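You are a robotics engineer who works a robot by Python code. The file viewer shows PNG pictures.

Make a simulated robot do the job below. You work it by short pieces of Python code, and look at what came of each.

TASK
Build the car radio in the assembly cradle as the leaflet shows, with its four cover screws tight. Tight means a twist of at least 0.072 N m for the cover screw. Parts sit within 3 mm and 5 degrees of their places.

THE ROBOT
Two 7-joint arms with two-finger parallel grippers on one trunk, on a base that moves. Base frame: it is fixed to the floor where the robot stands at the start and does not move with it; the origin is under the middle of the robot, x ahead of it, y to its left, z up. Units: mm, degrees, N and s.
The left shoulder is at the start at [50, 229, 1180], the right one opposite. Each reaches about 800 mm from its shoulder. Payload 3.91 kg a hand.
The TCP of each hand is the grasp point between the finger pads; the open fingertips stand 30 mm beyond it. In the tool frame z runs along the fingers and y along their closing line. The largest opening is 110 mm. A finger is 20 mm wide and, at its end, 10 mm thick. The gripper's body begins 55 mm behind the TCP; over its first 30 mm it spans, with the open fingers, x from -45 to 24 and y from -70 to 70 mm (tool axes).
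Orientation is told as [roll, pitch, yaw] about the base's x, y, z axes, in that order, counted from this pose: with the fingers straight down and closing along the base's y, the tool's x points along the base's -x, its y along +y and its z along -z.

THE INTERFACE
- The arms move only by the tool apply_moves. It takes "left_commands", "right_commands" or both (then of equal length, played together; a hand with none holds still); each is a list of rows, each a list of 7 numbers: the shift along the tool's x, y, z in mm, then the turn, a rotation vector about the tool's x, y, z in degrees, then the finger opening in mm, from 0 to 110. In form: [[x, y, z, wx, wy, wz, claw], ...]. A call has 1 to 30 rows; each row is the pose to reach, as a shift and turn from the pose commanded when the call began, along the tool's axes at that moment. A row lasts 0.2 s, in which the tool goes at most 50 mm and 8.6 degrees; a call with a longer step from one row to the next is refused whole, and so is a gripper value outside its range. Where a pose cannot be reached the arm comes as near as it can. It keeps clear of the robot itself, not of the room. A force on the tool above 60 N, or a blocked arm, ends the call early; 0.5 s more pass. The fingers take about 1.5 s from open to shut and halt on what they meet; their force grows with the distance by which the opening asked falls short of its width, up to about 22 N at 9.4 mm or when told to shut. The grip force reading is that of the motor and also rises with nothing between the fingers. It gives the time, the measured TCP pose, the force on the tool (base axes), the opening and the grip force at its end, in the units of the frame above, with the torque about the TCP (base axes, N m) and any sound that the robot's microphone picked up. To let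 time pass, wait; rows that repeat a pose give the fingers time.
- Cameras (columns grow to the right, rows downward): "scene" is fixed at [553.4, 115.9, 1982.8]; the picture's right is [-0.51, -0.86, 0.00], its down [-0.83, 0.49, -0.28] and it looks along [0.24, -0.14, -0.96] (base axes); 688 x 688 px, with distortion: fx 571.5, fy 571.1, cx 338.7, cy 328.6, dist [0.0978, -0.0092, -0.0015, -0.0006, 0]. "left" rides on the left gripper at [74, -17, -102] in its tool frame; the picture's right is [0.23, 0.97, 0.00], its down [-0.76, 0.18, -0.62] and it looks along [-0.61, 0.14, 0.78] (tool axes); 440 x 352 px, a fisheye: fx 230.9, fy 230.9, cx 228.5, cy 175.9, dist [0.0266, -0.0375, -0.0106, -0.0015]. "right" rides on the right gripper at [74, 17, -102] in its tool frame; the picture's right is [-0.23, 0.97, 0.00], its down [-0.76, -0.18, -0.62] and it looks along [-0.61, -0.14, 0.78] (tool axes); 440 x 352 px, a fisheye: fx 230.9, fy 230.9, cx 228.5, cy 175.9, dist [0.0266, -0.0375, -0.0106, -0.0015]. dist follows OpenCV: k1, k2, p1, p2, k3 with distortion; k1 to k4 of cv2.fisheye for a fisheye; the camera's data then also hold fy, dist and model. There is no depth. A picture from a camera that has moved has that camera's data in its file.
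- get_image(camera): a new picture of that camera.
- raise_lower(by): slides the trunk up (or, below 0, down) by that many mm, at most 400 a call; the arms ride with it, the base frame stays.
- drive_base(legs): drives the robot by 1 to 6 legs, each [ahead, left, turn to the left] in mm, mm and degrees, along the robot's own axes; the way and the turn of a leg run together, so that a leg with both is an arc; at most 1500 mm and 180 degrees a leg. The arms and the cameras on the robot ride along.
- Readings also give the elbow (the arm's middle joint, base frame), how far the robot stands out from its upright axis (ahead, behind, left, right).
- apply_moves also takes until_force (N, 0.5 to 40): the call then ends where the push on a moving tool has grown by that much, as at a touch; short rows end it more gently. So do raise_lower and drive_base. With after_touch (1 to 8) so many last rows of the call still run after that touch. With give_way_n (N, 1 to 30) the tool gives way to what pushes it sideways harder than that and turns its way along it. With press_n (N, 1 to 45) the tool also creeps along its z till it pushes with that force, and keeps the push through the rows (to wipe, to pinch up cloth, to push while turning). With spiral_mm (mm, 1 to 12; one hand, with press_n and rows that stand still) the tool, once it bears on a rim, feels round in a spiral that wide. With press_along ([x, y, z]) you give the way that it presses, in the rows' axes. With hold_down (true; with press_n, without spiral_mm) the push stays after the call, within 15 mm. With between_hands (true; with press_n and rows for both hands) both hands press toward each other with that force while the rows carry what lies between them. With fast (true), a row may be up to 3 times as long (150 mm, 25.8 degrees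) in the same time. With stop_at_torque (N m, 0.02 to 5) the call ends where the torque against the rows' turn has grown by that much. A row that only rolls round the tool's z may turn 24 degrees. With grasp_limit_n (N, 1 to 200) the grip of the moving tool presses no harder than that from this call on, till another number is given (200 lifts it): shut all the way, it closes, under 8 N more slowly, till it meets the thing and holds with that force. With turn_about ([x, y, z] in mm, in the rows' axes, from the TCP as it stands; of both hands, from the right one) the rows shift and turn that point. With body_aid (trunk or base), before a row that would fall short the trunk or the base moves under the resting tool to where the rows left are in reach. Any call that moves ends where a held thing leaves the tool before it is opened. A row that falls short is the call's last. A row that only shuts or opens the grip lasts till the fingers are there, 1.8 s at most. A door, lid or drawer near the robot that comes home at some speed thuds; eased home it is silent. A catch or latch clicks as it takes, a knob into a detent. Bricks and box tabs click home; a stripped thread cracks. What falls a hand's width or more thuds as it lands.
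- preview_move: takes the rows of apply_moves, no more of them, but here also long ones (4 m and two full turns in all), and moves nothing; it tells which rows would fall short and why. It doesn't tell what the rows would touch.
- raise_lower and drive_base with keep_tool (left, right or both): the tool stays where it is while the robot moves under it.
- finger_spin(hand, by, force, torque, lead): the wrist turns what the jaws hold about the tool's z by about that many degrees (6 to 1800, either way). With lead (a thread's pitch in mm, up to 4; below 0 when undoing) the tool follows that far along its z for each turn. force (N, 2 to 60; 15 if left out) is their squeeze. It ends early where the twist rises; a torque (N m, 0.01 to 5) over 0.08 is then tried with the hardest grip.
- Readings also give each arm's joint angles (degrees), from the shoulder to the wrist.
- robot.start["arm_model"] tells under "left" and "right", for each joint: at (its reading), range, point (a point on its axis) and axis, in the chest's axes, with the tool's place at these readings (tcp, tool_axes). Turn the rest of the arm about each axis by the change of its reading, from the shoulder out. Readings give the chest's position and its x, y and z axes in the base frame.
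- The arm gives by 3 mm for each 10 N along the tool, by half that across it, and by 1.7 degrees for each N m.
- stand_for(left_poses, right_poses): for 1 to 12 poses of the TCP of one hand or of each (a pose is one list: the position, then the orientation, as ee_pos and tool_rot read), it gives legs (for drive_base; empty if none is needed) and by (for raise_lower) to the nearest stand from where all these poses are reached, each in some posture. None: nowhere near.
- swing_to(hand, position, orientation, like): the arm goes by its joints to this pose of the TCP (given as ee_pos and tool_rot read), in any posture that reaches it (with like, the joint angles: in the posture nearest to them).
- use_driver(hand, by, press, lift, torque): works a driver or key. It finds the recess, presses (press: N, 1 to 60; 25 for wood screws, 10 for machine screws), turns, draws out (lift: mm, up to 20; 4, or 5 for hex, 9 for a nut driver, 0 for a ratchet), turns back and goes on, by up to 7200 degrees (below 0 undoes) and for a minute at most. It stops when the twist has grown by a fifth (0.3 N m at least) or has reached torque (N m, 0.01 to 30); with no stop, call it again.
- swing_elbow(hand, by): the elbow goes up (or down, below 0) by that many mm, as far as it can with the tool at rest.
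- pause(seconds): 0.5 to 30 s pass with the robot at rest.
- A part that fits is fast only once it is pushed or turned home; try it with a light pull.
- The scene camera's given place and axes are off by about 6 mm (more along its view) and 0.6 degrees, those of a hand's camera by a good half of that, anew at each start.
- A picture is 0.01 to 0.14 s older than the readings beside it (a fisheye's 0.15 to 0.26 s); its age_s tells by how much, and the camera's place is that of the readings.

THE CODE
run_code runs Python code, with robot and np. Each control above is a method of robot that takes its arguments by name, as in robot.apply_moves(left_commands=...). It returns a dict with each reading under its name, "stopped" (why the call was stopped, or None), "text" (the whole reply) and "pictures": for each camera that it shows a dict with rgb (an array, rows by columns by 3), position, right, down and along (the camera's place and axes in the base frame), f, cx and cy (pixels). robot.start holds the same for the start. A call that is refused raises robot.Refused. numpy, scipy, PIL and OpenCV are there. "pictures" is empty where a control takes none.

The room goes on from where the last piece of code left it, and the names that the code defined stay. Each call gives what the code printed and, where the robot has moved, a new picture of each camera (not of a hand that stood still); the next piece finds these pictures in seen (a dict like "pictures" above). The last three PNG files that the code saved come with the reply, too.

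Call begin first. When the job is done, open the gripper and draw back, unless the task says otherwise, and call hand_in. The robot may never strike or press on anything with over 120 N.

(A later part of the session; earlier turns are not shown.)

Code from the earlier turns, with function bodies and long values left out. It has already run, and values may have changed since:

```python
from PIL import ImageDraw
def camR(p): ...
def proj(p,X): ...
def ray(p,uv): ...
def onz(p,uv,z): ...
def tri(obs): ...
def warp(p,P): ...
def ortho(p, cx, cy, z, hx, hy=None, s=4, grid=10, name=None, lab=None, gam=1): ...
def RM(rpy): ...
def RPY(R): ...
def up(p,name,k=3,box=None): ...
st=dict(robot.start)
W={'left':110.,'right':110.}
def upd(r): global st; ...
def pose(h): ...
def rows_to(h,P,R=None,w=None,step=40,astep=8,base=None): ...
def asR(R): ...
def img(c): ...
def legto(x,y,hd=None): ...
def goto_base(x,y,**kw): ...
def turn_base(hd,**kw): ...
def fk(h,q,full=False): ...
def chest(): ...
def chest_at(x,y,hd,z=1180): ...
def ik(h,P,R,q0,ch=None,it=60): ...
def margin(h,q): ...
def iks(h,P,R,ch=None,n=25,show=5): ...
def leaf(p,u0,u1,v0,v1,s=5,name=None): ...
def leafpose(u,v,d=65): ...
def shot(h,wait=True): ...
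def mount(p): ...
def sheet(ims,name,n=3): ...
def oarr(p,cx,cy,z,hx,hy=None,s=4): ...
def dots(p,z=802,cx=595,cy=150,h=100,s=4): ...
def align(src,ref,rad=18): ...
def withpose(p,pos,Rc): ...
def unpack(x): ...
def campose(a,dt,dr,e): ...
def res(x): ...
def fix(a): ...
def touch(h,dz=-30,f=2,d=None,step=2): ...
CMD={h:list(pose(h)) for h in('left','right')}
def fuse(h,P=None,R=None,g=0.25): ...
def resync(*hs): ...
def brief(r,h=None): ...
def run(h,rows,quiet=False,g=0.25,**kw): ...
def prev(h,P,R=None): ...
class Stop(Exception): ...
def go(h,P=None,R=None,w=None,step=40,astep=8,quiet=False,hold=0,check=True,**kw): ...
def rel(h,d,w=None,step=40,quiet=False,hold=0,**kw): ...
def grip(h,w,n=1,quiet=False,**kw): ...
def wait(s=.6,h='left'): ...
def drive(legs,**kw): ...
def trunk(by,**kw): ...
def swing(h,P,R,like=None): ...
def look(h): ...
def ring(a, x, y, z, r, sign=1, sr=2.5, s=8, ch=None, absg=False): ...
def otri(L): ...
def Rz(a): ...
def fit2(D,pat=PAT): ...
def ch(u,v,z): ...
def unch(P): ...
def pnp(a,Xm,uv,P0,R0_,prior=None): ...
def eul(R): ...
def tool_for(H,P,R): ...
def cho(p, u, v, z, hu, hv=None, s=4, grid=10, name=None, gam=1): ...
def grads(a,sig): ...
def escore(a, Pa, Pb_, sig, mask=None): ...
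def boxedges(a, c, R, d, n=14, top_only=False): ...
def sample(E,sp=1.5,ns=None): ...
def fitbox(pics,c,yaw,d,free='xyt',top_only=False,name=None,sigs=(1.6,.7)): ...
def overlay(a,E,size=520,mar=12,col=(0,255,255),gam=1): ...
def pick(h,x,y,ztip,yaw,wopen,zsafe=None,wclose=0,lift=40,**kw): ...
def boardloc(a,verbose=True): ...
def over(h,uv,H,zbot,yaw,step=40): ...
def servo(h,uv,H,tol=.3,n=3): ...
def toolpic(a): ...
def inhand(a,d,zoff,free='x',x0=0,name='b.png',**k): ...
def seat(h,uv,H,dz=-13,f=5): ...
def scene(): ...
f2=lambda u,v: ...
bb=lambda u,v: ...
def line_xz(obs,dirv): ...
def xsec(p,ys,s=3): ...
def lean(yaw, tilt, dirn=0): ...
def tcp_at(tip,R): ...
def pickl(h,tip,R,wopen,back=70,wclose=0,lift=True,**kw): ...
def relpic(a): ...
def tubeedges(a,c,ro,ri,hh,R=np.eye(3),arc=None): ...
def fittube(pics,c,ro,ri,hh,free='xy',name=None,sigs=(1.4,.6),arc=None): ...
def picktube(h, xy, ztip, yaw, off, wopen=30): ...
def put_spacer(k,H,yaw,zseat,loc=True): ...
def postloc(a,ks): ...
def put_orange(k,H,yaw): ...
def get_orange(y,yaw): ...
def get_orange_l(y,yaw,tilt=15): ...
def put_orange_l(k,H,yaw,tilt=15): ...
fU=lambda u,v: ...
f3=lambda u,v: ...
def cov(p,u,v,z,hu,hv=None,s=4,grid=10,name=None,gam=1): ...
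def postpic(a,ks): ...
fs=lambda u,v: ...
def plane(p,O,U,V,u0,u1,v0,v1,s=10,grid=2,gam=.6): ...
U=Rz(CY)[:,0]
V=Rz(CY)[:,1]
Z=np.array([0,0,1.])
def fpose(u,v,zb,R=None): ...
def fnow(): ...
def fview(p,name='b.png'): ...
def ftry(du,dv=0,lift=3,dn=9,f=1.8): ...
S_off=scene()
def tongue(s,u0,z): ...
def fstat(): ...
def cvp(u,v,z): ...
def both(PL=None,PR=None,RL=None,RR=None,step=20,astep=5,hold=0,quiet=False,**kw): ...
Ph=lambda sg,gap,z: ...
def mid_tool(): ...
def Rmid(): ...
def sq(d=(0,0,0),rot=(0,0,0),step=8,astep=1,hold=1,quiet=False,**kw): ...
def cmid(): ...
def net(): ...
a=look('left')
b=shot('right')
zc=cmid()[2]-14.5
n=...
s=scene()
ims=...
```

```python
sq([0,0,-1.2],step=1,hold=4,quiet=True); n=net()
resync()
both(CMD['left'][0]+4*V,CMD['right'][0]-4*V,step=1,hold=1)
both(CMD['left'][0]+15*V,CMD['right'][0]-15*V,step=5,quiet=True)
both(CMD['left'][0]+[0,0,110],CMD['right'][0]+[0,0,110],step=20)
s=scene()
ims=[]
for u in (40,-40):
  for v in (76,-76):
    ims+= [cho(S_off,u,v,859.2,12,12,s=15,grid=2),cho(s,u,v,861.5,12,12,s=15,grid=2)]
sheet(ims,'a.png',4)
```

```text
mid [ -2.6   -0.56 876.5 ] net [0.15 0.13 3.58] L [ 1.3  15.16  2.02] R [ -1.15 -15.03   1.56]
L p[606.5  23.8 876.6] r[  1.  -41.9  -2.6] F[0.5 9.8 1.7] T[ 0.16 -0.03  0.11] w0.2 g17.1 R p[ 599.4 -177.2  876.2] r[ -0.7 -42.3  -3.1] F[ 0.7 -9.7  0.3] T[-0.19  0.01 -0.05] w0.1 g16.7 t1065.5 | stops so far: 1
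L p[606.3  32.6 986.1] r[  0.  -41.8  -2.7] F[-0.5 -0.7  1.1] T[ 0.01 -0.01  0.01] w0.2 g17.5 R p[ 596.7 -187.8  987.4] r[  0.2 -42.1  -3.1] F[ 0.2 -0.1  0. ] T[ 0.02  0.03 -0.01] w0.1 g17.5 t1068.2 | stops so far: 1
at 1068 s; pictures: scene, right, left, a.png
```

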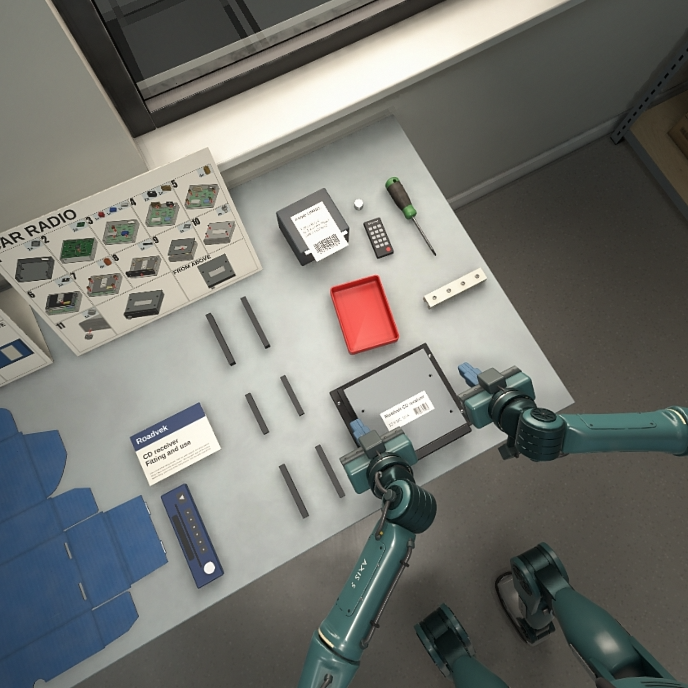

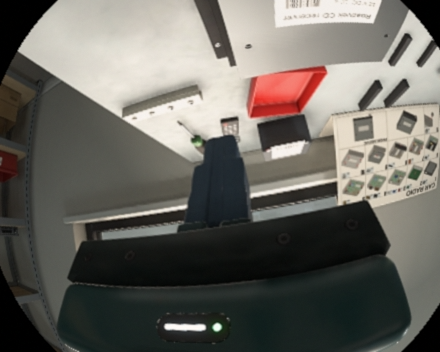

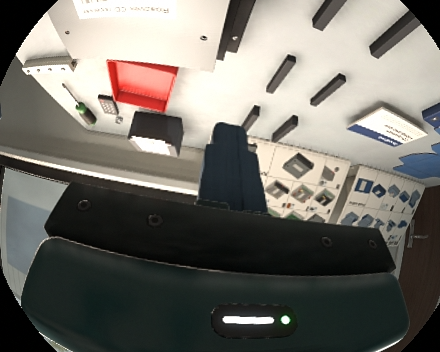

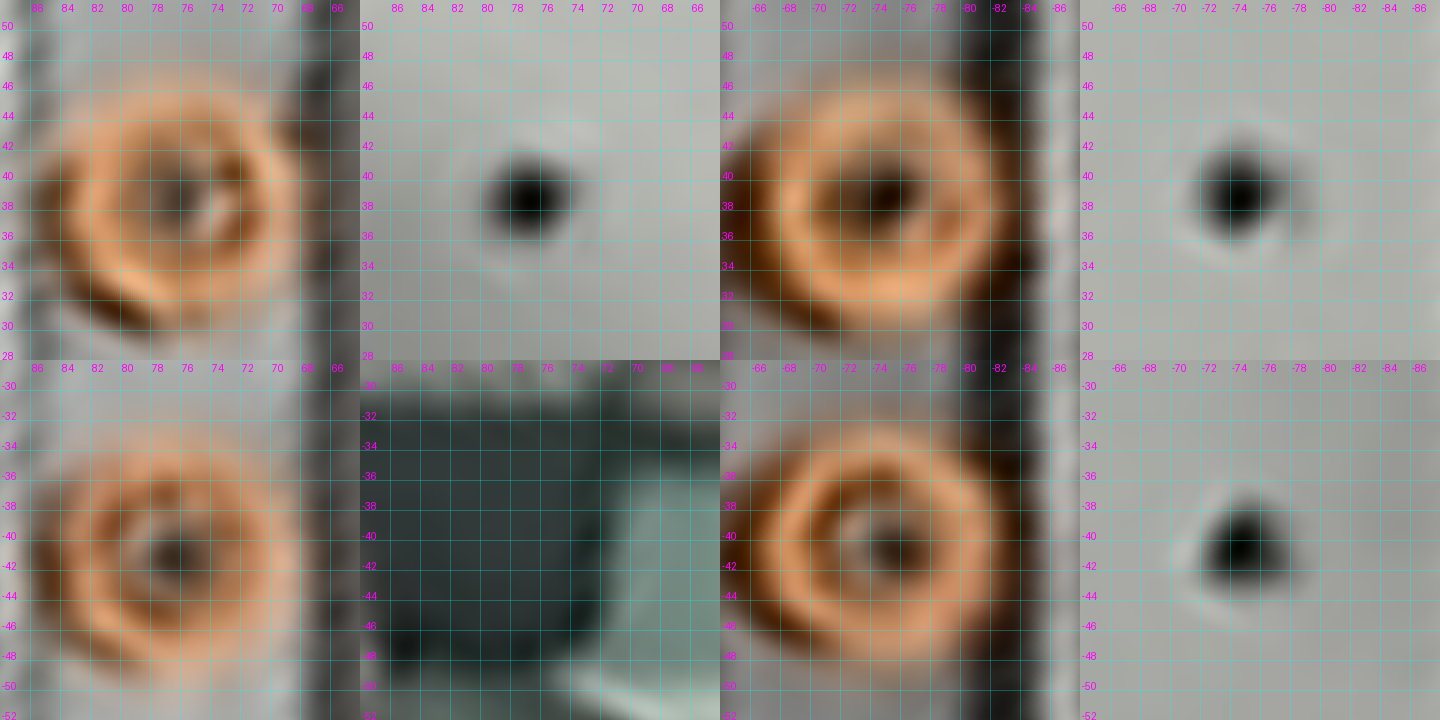

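```python
bx,by,bh=st['robot x, y, heading']
go('right',[bx+320,by-260,1010],[0,0,0],w=80,step=35,astep=6,quiet=True)
go('left',[bx+480,by+170,980],[0,0,0],w=60,step=35,astep=6,quiet=True)
goto_base(175,-430)
print(st['chest position'],st['left_joint angles'],st['right_joint angles'])
go('left',[800,-300,900],[0,0,0],step=30,hold=1)
print(st['left_joint angles'],st['left_elbow'])
a=look('left'); up(a,'a.png',2); SA=a
ortho(a,783,-315,822,30,80,s=8,grid=5,lab=10,name='b.png')
```

```text
base [171.3, -434.0, -0.5] L [653.6, -263.6, 979.6] R [492.0, -693.9, 1010.7] 
[171.3, -431.8, 1129.5] [87.2, 39.0, -78.9, 96.4, 88.8, -99.5, 57.0] [85.3, 69.7, -68.6, 132.4, -79.4, 103.6, -116.4]
L p[ 801.7 -299.1  899.3] r[0.  0.3 0. ] F[ 0.2 -0.4 -0.6] T[ 0.03  0.03 -0.01] w60.0 g0.1 t1078.4 | stops so far: 1
[83.3, 9.9, -81.5, 39.2, 80.3, -89.8, 29.2] [533.2, -171.3, 1097.3]
at 1079 s; pictures: scene, right, left, a.png, b.png
```

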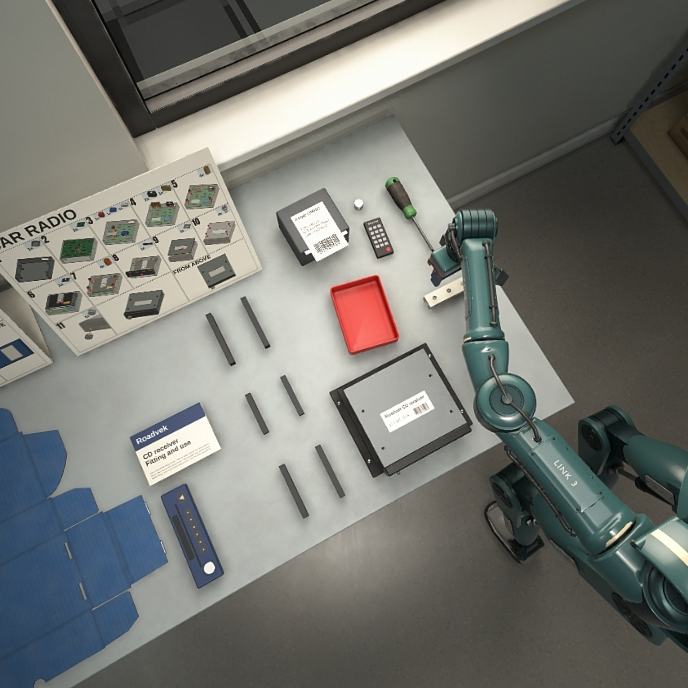

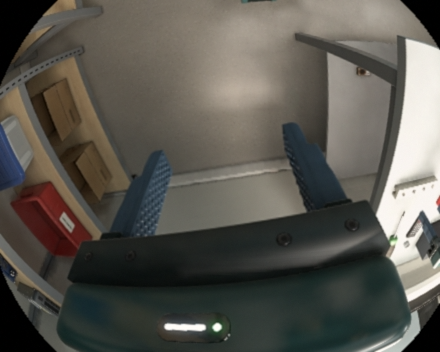

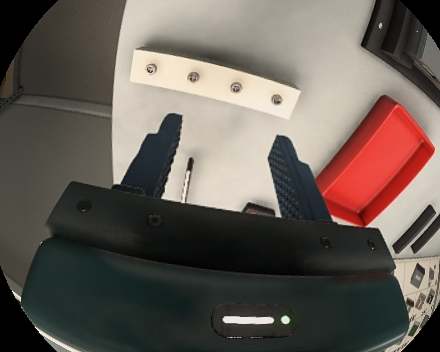

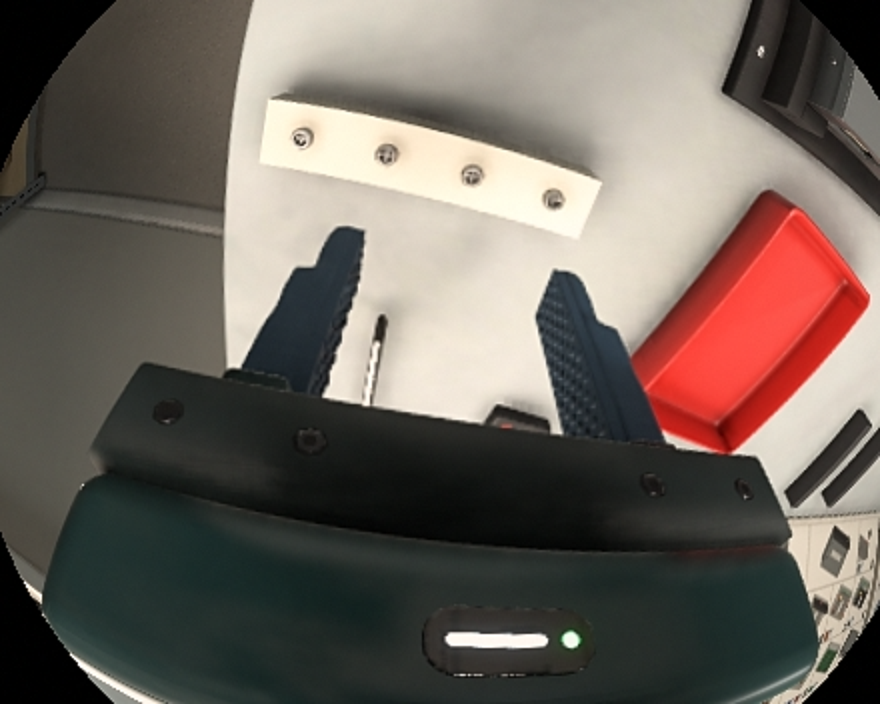

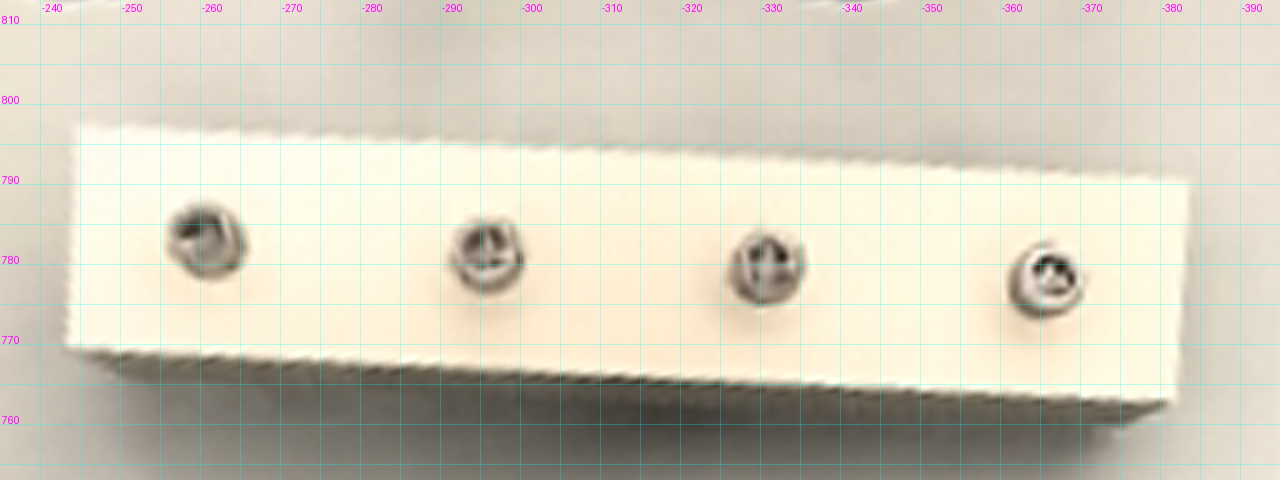

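```python
Ro=lean(-2.7,42,-2.7)
go('left',[810,-296,900],Ro,w=80,step=20,astep=6,quiet=True)
go('left',[810,-296,856],Ro,step=10,hold=1)
a=look('left'); up(a,'a.png',2); SB=a
SY=-2.7; US=Rz(SY)[:,0]; VS=Rz(SY)[:,1]
plane(a,[780.2,-313.2,0],-VS,Z,-65,65,805,840,s=12,grid=2).save('b.png')
```

```text
L p[ 809.6 -296.2  855.9] r[  0.1 -42.1  -2.9] F[0.2 0.5 0.1] T[0.01 0.01 0.01] w80.4 g0.1 t1082.4 | stops so far: 1
at 1083 s; pictures: scene, left, a.png, b.png
```

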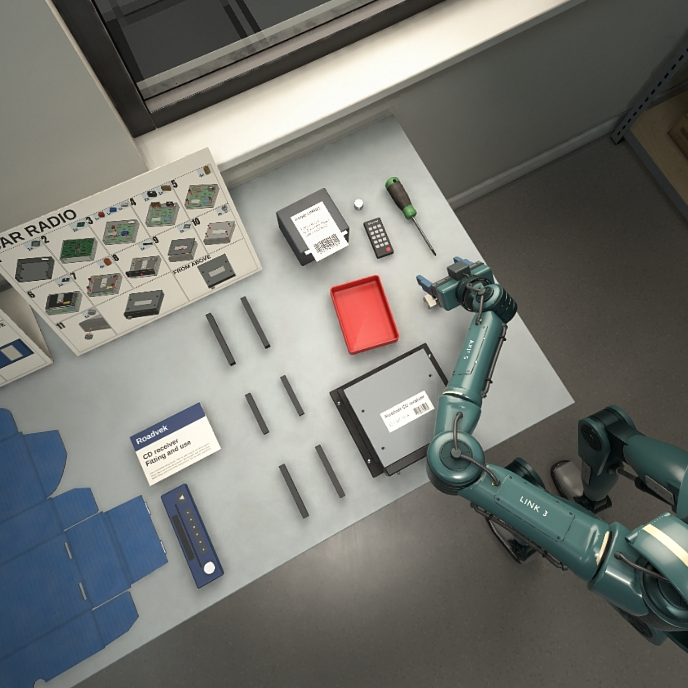

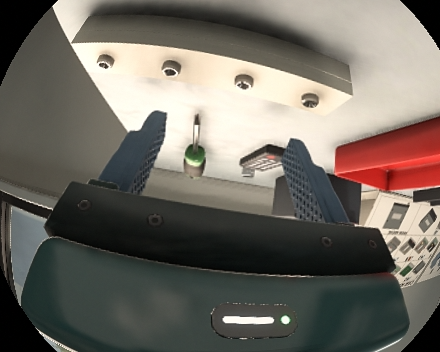

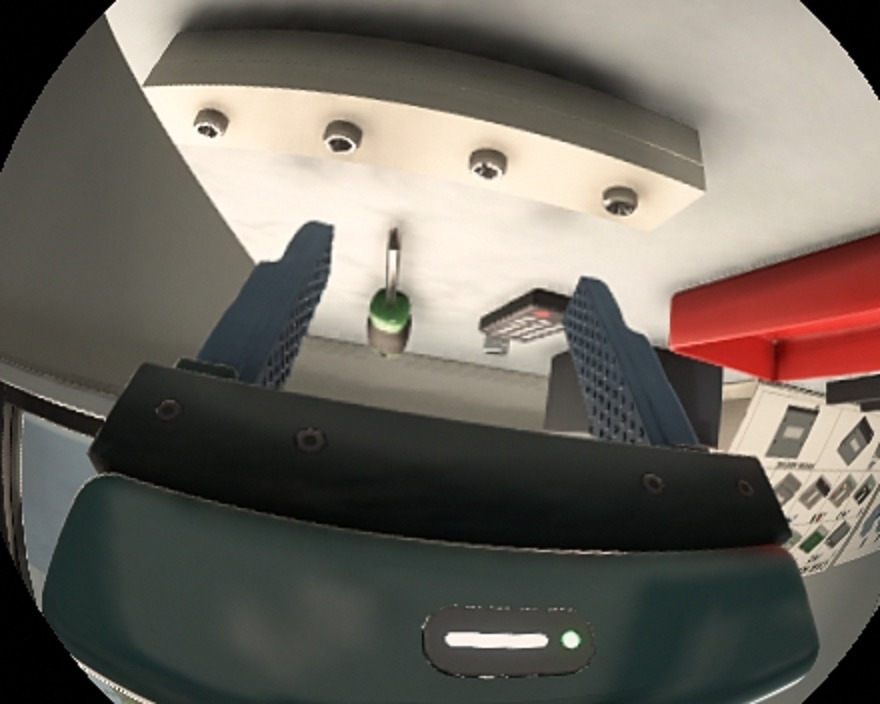

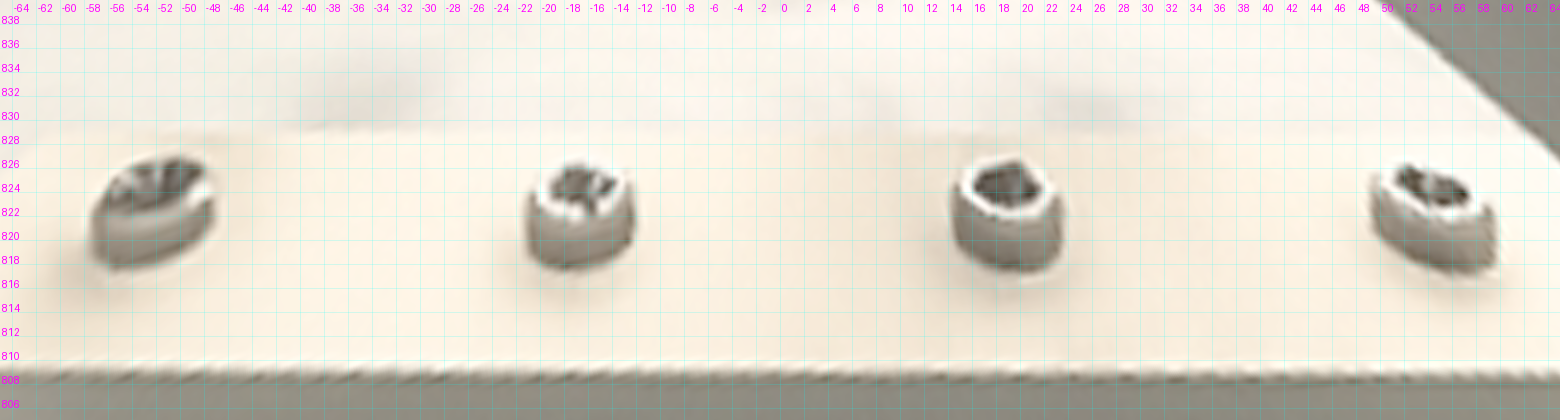

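```python
SCR=[np.array(x) for x in [(782.6,-260.8),(780.9,-295.9),(779.2,-330.9),(777.6,-365.8)]]
Rs=RM([0,0,SY])
go('left',[800,-280,900],Ro,step=15,quiet=True)
go('left',[*SCR[0],885],Rs,w=22,step=20,astep=6,quiet=True)
go('left',[*SCR[0],860],Rs,step=8,hold=2)
a=look('left'); up(a,'a.png',6,(170,70,290,190))
ortho(a,*SCR[0],824,15,15,s=20,grid=2,name='b.png')
print(a['tcp'])
```

```text
L p[ 783.  -260.5  861. ] r[ 0.   0.1 -2.8] F[0.2 0.2 0. ] T[-0.02 -0.03  0.03] w21.7 g0.1 t1087.4 | stops so far: 1
[ 783.33 -260.82  861.41]
at 1088 s; pictures: scene, left, a.png, b.png
```

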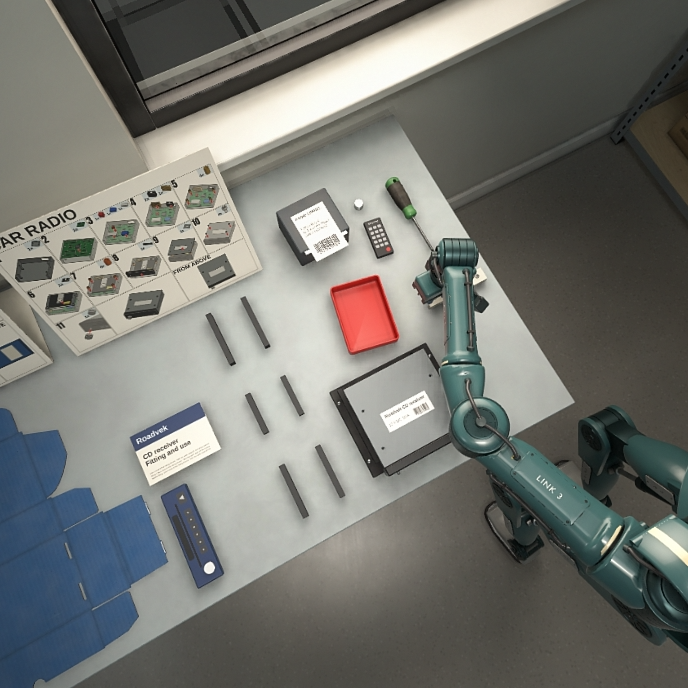

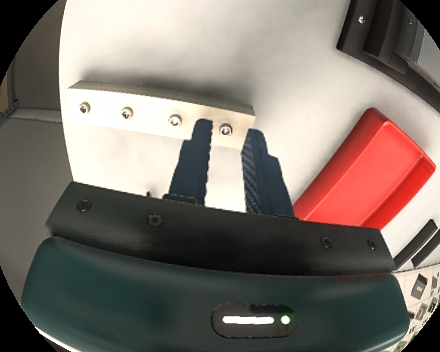

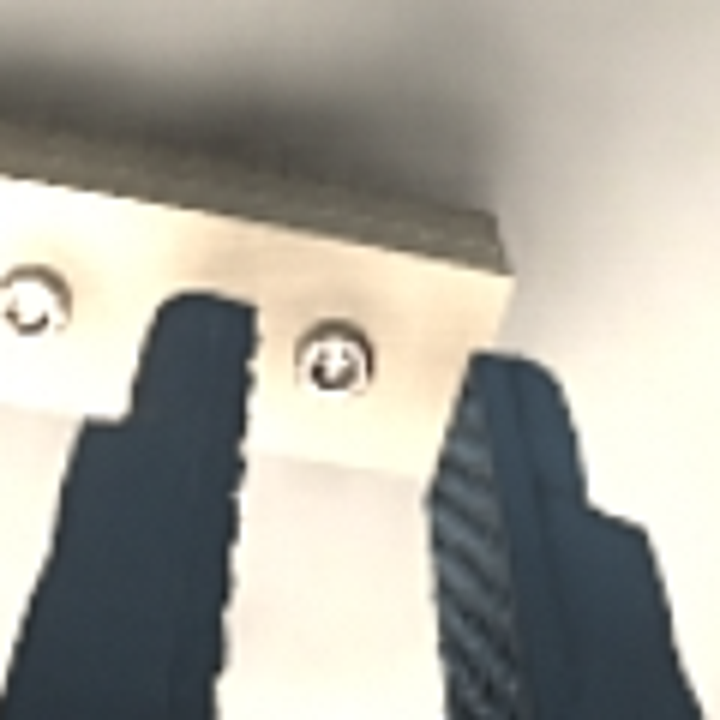

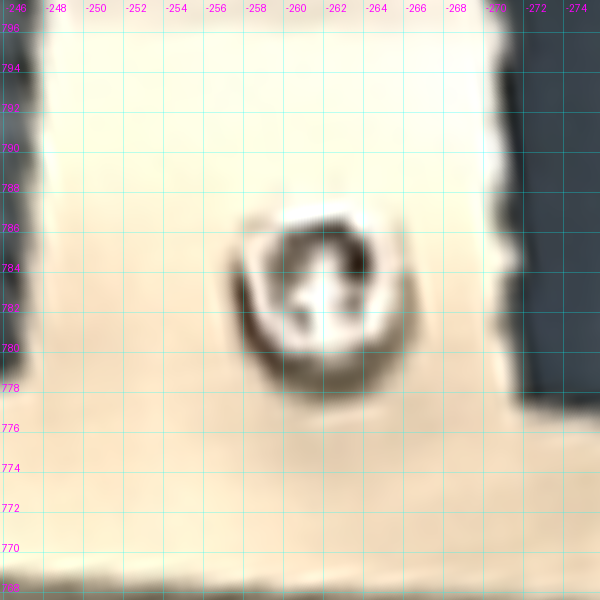

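```python
rel('left',[0.2,-1.1,-4],step=3,quiet=True)
r=rel('left',[0,0,-10],step=.5,until_force=2)
a=look('left'); q=toolpic(a)
i1=ortho(q,0,0,-26,14,14,s=20,grid=2)
i2=up(a,'a.png',7,(185,95,265,175))
sheet([i1,i2],'a.png',2)
```

```text
L p[ 781.  -261.5  850.3] r[-0.1  0.1 -2.7] F[ 0.2  0.4 -0.1] T[0.03 0.01 0.02] w21.7 g0.0 t1092.6 | stops so far: 1 / stopped in row 16 (left hand): the force on the tool changed by as much as was asked
at 1093 s; pictures: scene, left, a.png
```

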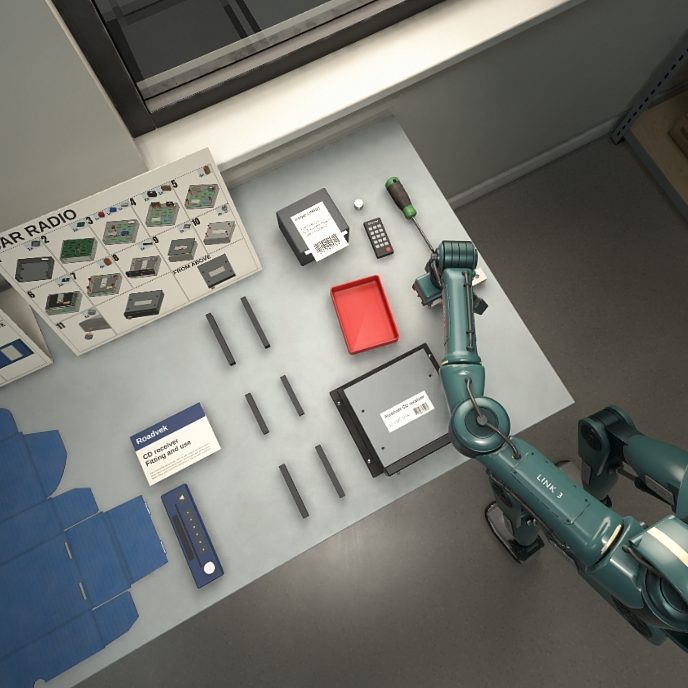

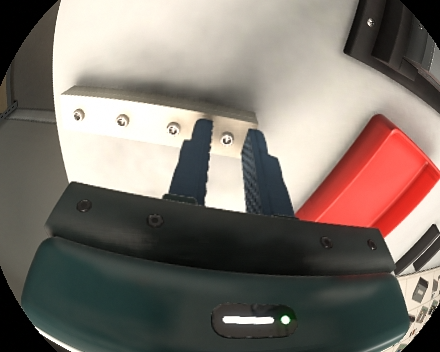

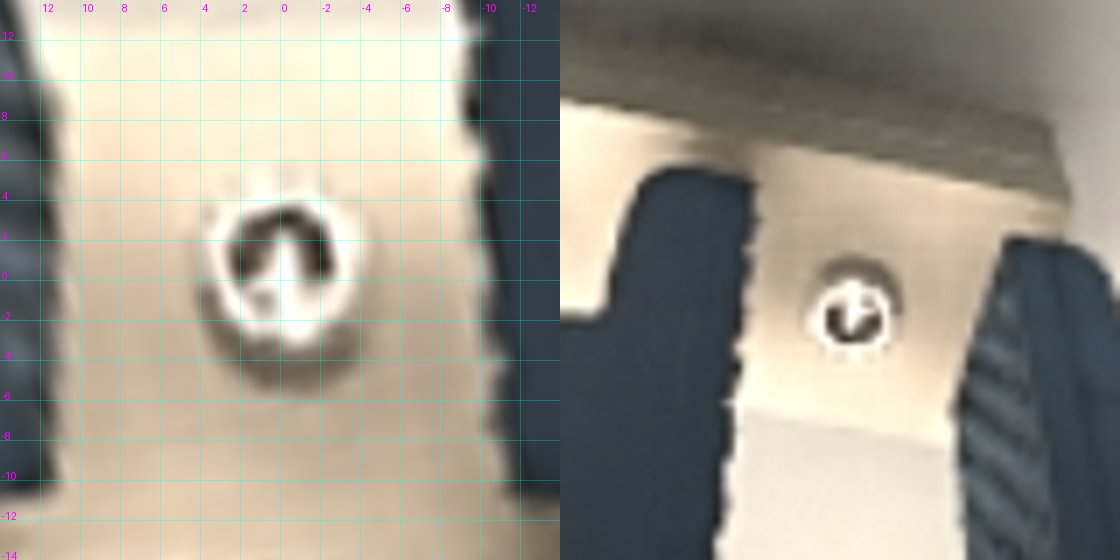

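```python
rel('left',0.9*US+[0,0,0.5],step=3,hold=1,quiet=True)
grip('left',13,2,quiet=True); r=grip('left',0,2)
a0=look('left')
r=rel('left',[0,0,24],step=1,until_force=4)
if not r['stopped']: rel('left',[0,0,56],step=15)
a=look('left'); q=toolpic(a)
i0=ortho(toolpic(a0),0,0,-26,14,14,s=20,grid=2)
i1=ortho(q,0,0,-26,14,14,s=20,grid=2)
i2=plane(q,[0,0,0],np.array([0,-1.,0]),Z,-14,14,-52,-24,s=20,grid=2)
sheet([i0,i1,i2],'a.png',3)
```

```text
L p[ 783.5 -262.3  851.7] r[-0.1  0.1 -2.8] F[ 0.8  0.2 -0.2] T[-0.01  0.01 -0.01] w8.2 g22.2 t1095.2 | stops so far: 1
L p[ 783.2 -261.3  873.9] r[-0.1  0.1 -2.8] F[-0.8 -0.2 -0.1] T[-0.07  0.02 -0.02] w8.2 g21.8 t1100.8 | stops so far: 1
L p[ 782.8 -261.   929.8] r[ 0.   0.1 -2.8] F[-0.2  1.   1.1] T[-0.01  0.01  0.05] w8.2 g22.7 t1102.1 | stops so far: 1
at 1103 s; pictures: scene, left, a.png
```

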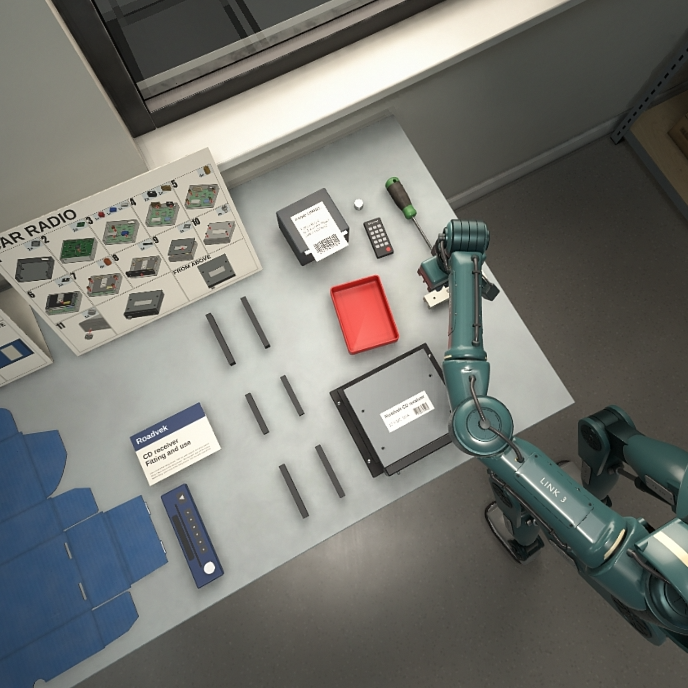

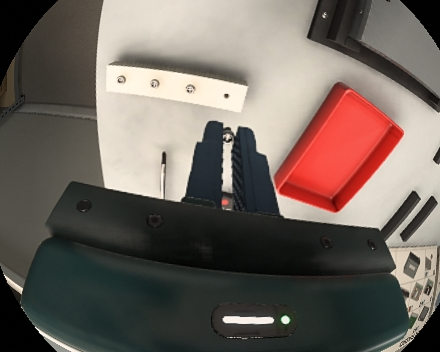

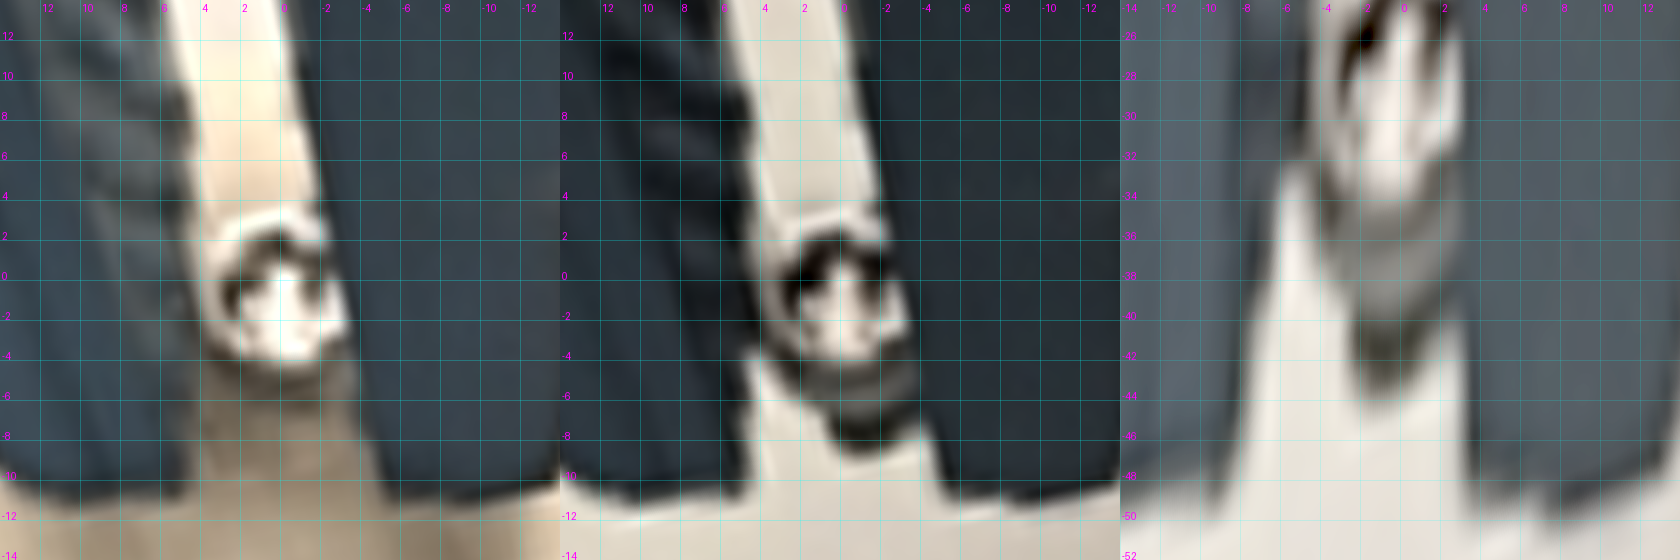

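```python
ZC=861.5
HO={'RR':(40,-76),'FL':(-40,76),'FR':(-40,-76),'RL':(40,76)}
def hole_at(a,k,name='a.png'):
    X=ch(*HO[k],ZC)
    c,sc=ring(a,X[0],X[1],ZC,3.0,sign=1,sr=2.5)
    im=ortho(a,X[0],X[1],ZC,10,10,s=28,grid=2,gam=.8); d=ImageDraw.Draw(im)
    uu,vv=(X[1]+10-c[1])*28,(X[0]+10-c[0])*28; d.ellipse([uu-84,vv-84,uu+84,vv+84],outline=(255,0,0))
    return c,sc,im
k='RR'
go('left',ch(*HO[k],935),Rs,step=30,quiet=True)
go('left',ch(*HO[k],916),Rs,step=10,hold=2)
a=look('left'); c,sc,im=hole_at(a,k); print(unch(c),sc,'rel',c-a['tcp'])
sheet([im,up(a,'a.png',7,(185,85,265,165))],'a.png',2)
print(st['left_joint angles'],st["left joints allow a turn about the tool's z of"])
```

```text
L p[ 642.3 -153.6  915.5] r[-0.1  0.1 -2.8] F[ 0.   0.7 -0.4] T[-0.01  0.01 -0.01] w8.2 g21.4 t1105.2 | stops so far: 1
[ 41.13 -76.14 861.5 ] 3.6687057216466776 rel [  0.12  -0.57 -54.08]
[80.3, 55.8, -82.0, 100.2, 84.7, -91.0, 41.5] [210.0, -130.0]
at 1106 s; pictures: scene, left, a.png
```

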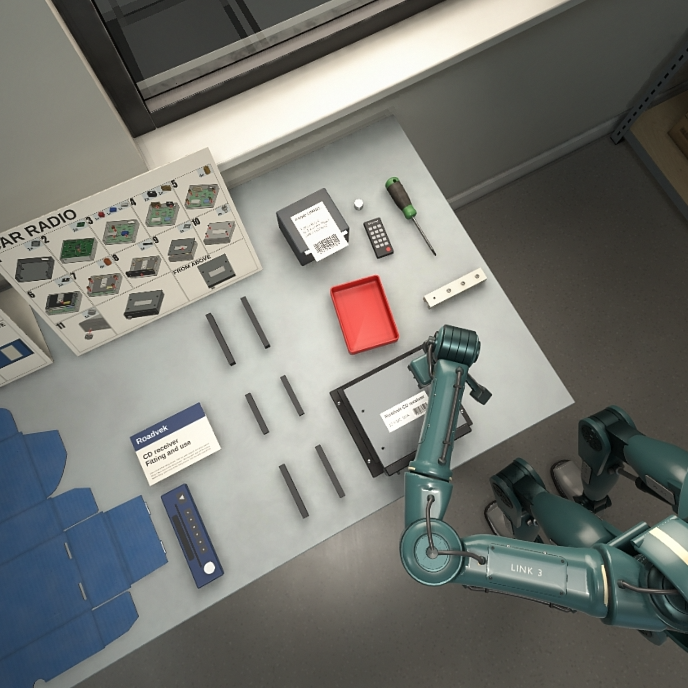

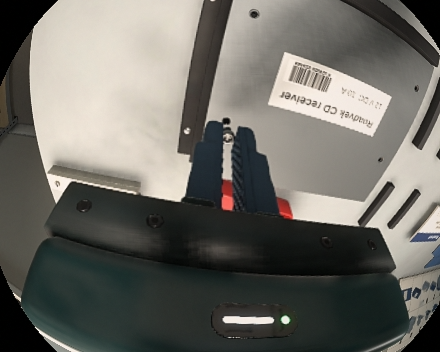

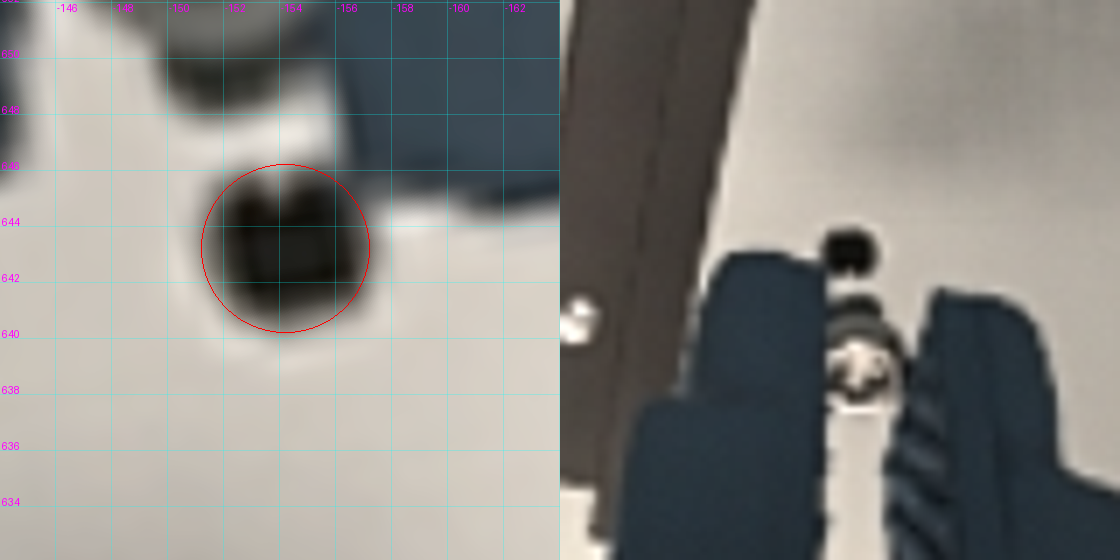

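```python
rel('left',[0.5,-0.9,-10],step=4,hold=1,quiet=True)
r=rel('left',[0,0,-13],step=.5,until_force=2.5)
print('tip z',CMD['left'][0][2]-40.3)
rel('left',[0,0,0],hold=3); print(st['left_mean force'])
a=look('left'); q=toolpic(a)
sheet([ortho(q,0,0,-26,14,14,s=20,grid=2),up(a,'a.png',7,(185,85,265,165))],'a.png',2)
```

```text
L p[ 643.4 -155.8  897.7] r[-0.1  0.1 -2.8] F[-0.4  0.1  0.7] T[ 0.03  0.05 -0.02] w8.2 g22.3 t1110.7 | stops so far: 1 / stopped in row 18 (left hand): the force on the tool changed by as much as was asked
tip z 857.4000000000001
L p[ 643.4 -155.8  897.7] r[-0.1  0.1 -2.8] F[0.1 0.2 0. ] T[-0.02  0.03  0.04] w8.2 g21.6 t1111.6 | stops so far: 1
[0.05, -0.13, 0.29]
at 1112 s; pictures: scene, left, a.png
```

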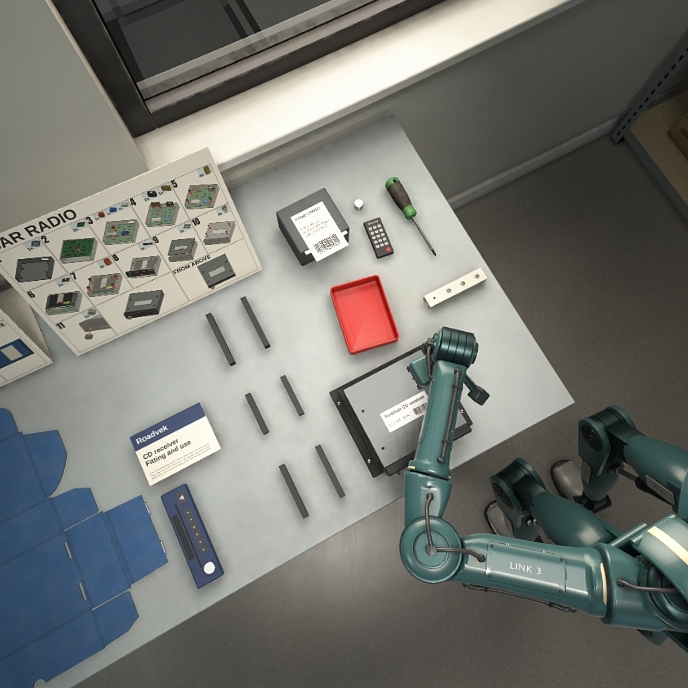

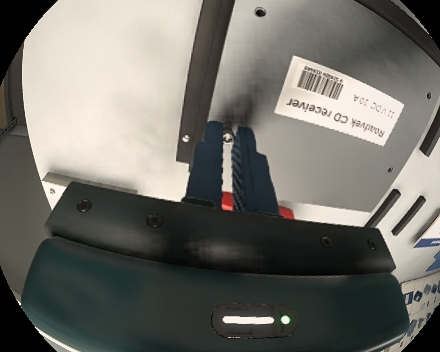

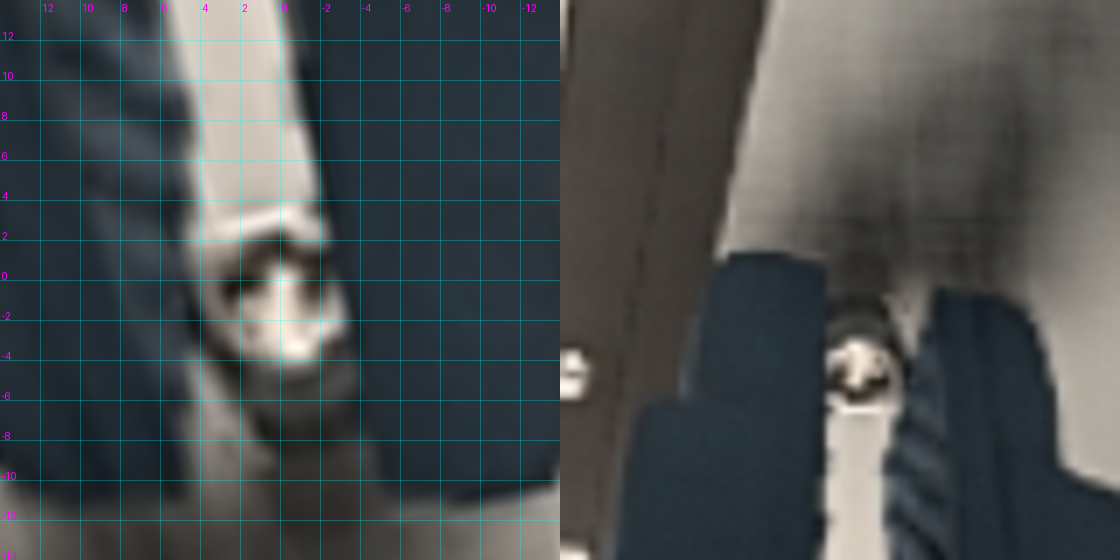

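```python
z0=pose('left')[0][2]
rows=[[0,0,0,0,0,10*(i+1),0] for i in range(18)]
r=run('left',rows,press_n=2.5,stop_at_torque=0.08)
print('dz',pose('left')[0][2]-z0)
r=rel('left',[0,0,3],step=.25,until_force=3)
print('dz',pose('left')[0][2]-z0)
a=look('left'); q=toolpic(a)
sheet([ortho(q,0,0,-26,14,14,s=20,grid=2),up(a,'a.png',7,(185,85,265,165))],'a.png',2)
```

```text
L p[ 641.7 -154.5  895. ] r[ -0.2  -0.2 177.2] F[-4.   2.7  0.9] T[ 0.09  0.15 -0.03] w8.1 g22.1 t1116.2 | stops so far: 1
dz -2.7000000000000455
L p[ 641.9 -154.5  895. ] r[ -0.1  -0.1 177.2] F[ 0.3  0.1 -0.6] T[0.04 0.   0.  ] w8.1 g22.0 t1118.8 | stops so far: 1 / stopped in row 10 (left hand): the force on the tool changed by as much as was asked
dz -2.7000000000000455
at 1119 s; pictures: scene, left, a.png
```

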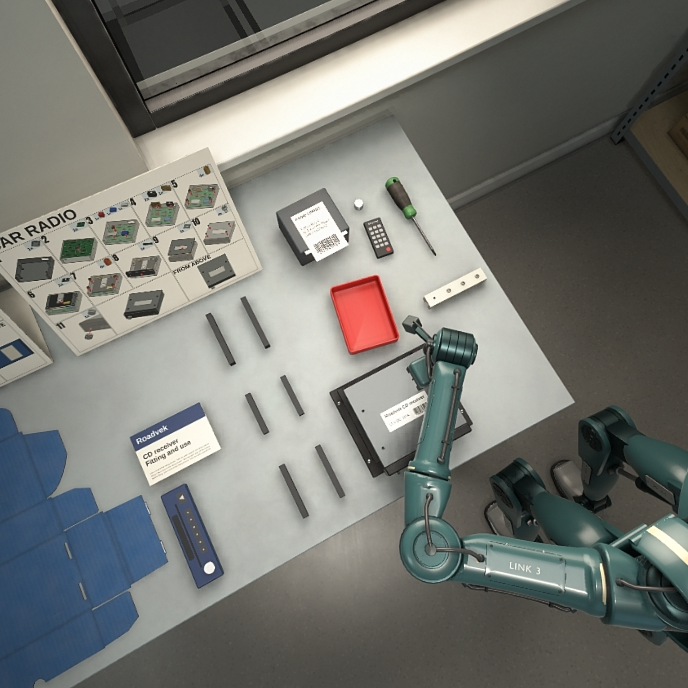

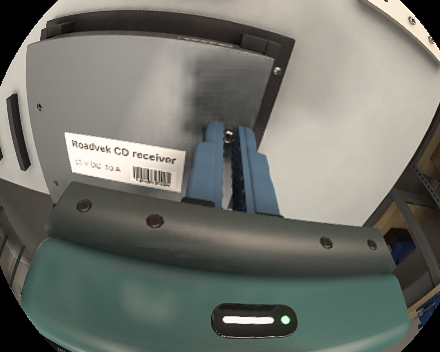

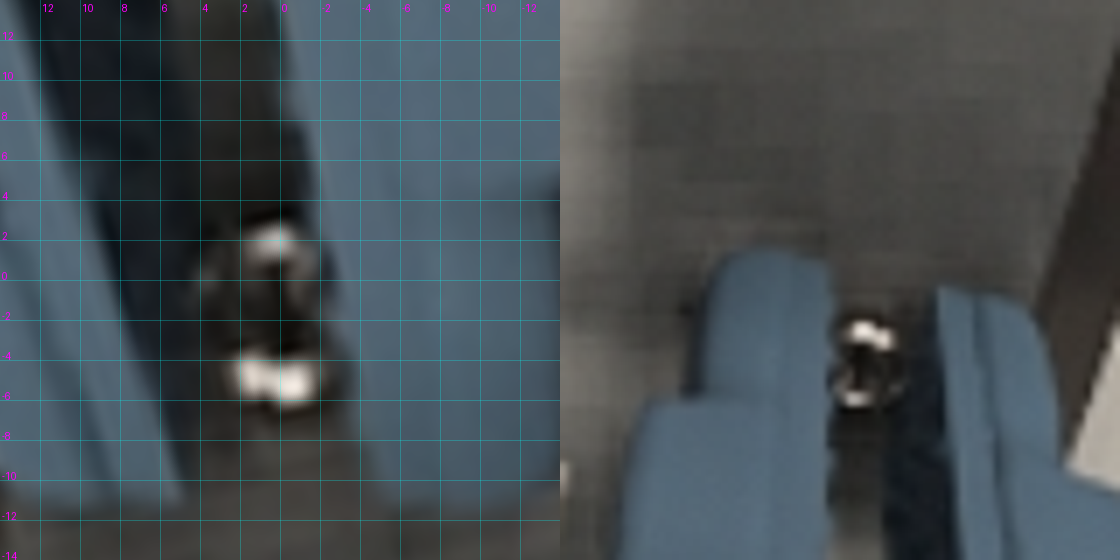

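```python
grip('left',18,2,quiet=True)
run('left',[[0,0,0,0,0,-20*(i+1),18] for i in range(9)]+[[0,0,0,0,0,-180,18]])
a=look('left'); q=toolpic(a)
i0=ortho(q,0,0,-26,14,14,s=20,grid=2); print(a['tcp'])
r=upd(robot.finger_spin(hand='left',by=360,lead=0.7,torque=0.05)); resync('left'); brief(r,'left')
W['left']=st['left_width']
a=look('left'); q=toolpic(a); print(a['tcp'],st['left_joint angles'])
sheet([i0,ortho(q,0,0,-26,14,14,s=20,grid=2),up(a,'a.png',7,(185,85,265,165))],'a.png',3)
```

```text
L p[ 642.5 -153.9  895.6] r[ 0.1  0.  -2.4] F[ 0.4 -0.8  0.3] T[0.   0.01 0.02] w17.8 g0.1 t1122.3 | stops so far: 1
[ 642.47 -154.46  895.72]
L p[ 643.1 -153.7  894.9] r[ -0.4  -0.2 176.8] F[ 0.4 -0.3  0. ] T[ 0.04  0.02 -0.01] w15.7 g0.2 t1139.1 | stops so far: 1 / fingers rolled: 360.0 / strokes: 3
[ 642.68 -153.38  895.76] [64.1, 52.7, -64.2, 99.2, 75.4, -97.3, -140.7]
at 1140 s; pictures: scene, left, a.png
```

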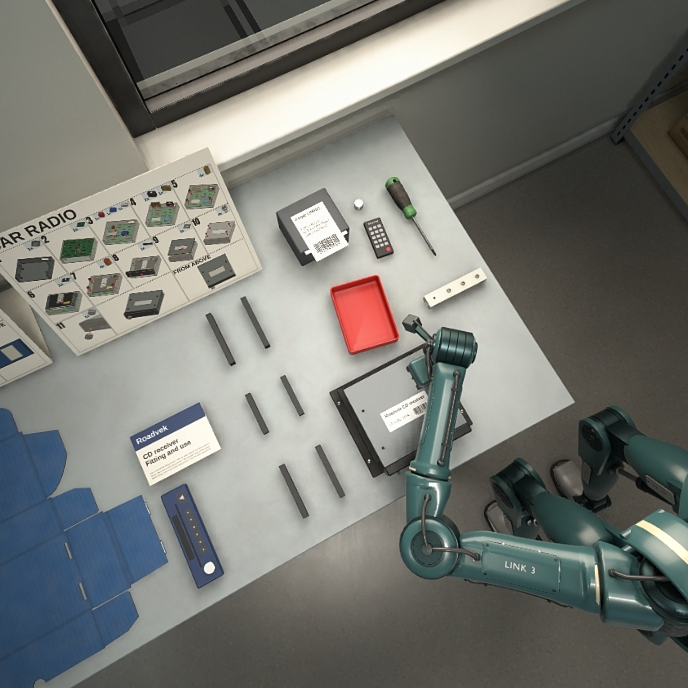

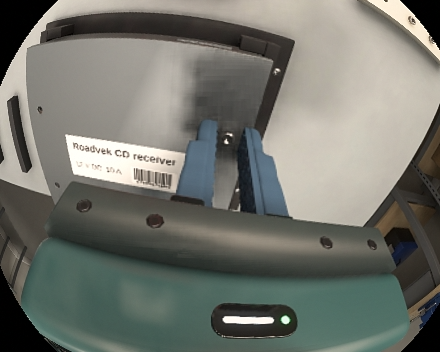

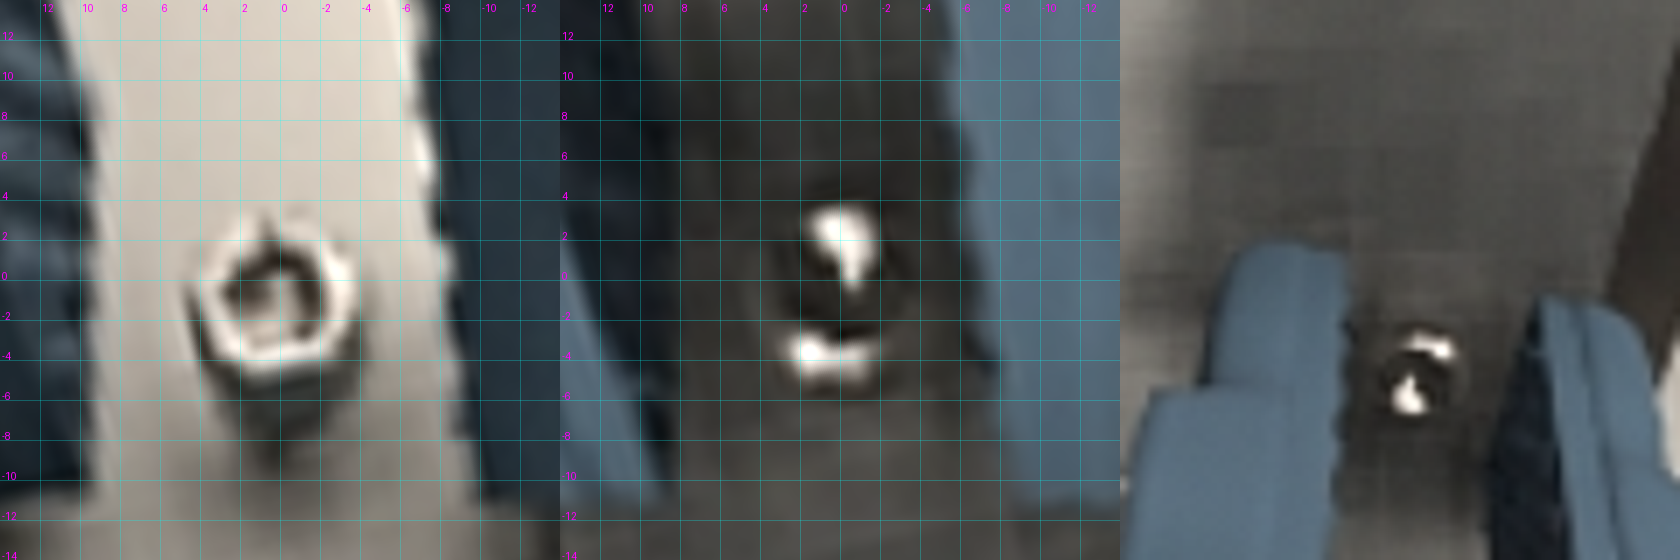

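```python
r=upd(robot.finger_spin(hand='left',by=1800,lead=0.7,torque=0.05)); resync('left'); brief(r,'left')
W['left']=st['left_width']
a=look('left'); q=toolpic(a); print(a['tcp'],st['left_joint angles'])
sheet([ortho(q,0,0,-26,14,14,s=20,grid=2,gam=.6),up(a,'a.png',7,(185,85,265,165))],'a.png',2)
```

```text
L p[ 642.5 -153.9  891.9] r[ -0.2   0.4 -13.4] F[-0.8 -0.8  0.2] T[-0.02  0.01  0.01] w14.7 g0.1 t1210.4 | stops so far: 1 / fingers rolled: 945.0 / strokes: 9 / stopped: the twist at the wrist rose to the torque asked for
[ 642.45 -153.87  892.1 ] [44.8, 41.8, -35.0, 99.1, 59.5, -112.9, 22.0]
at 1211 s; pictures: scene, left, a.png
```

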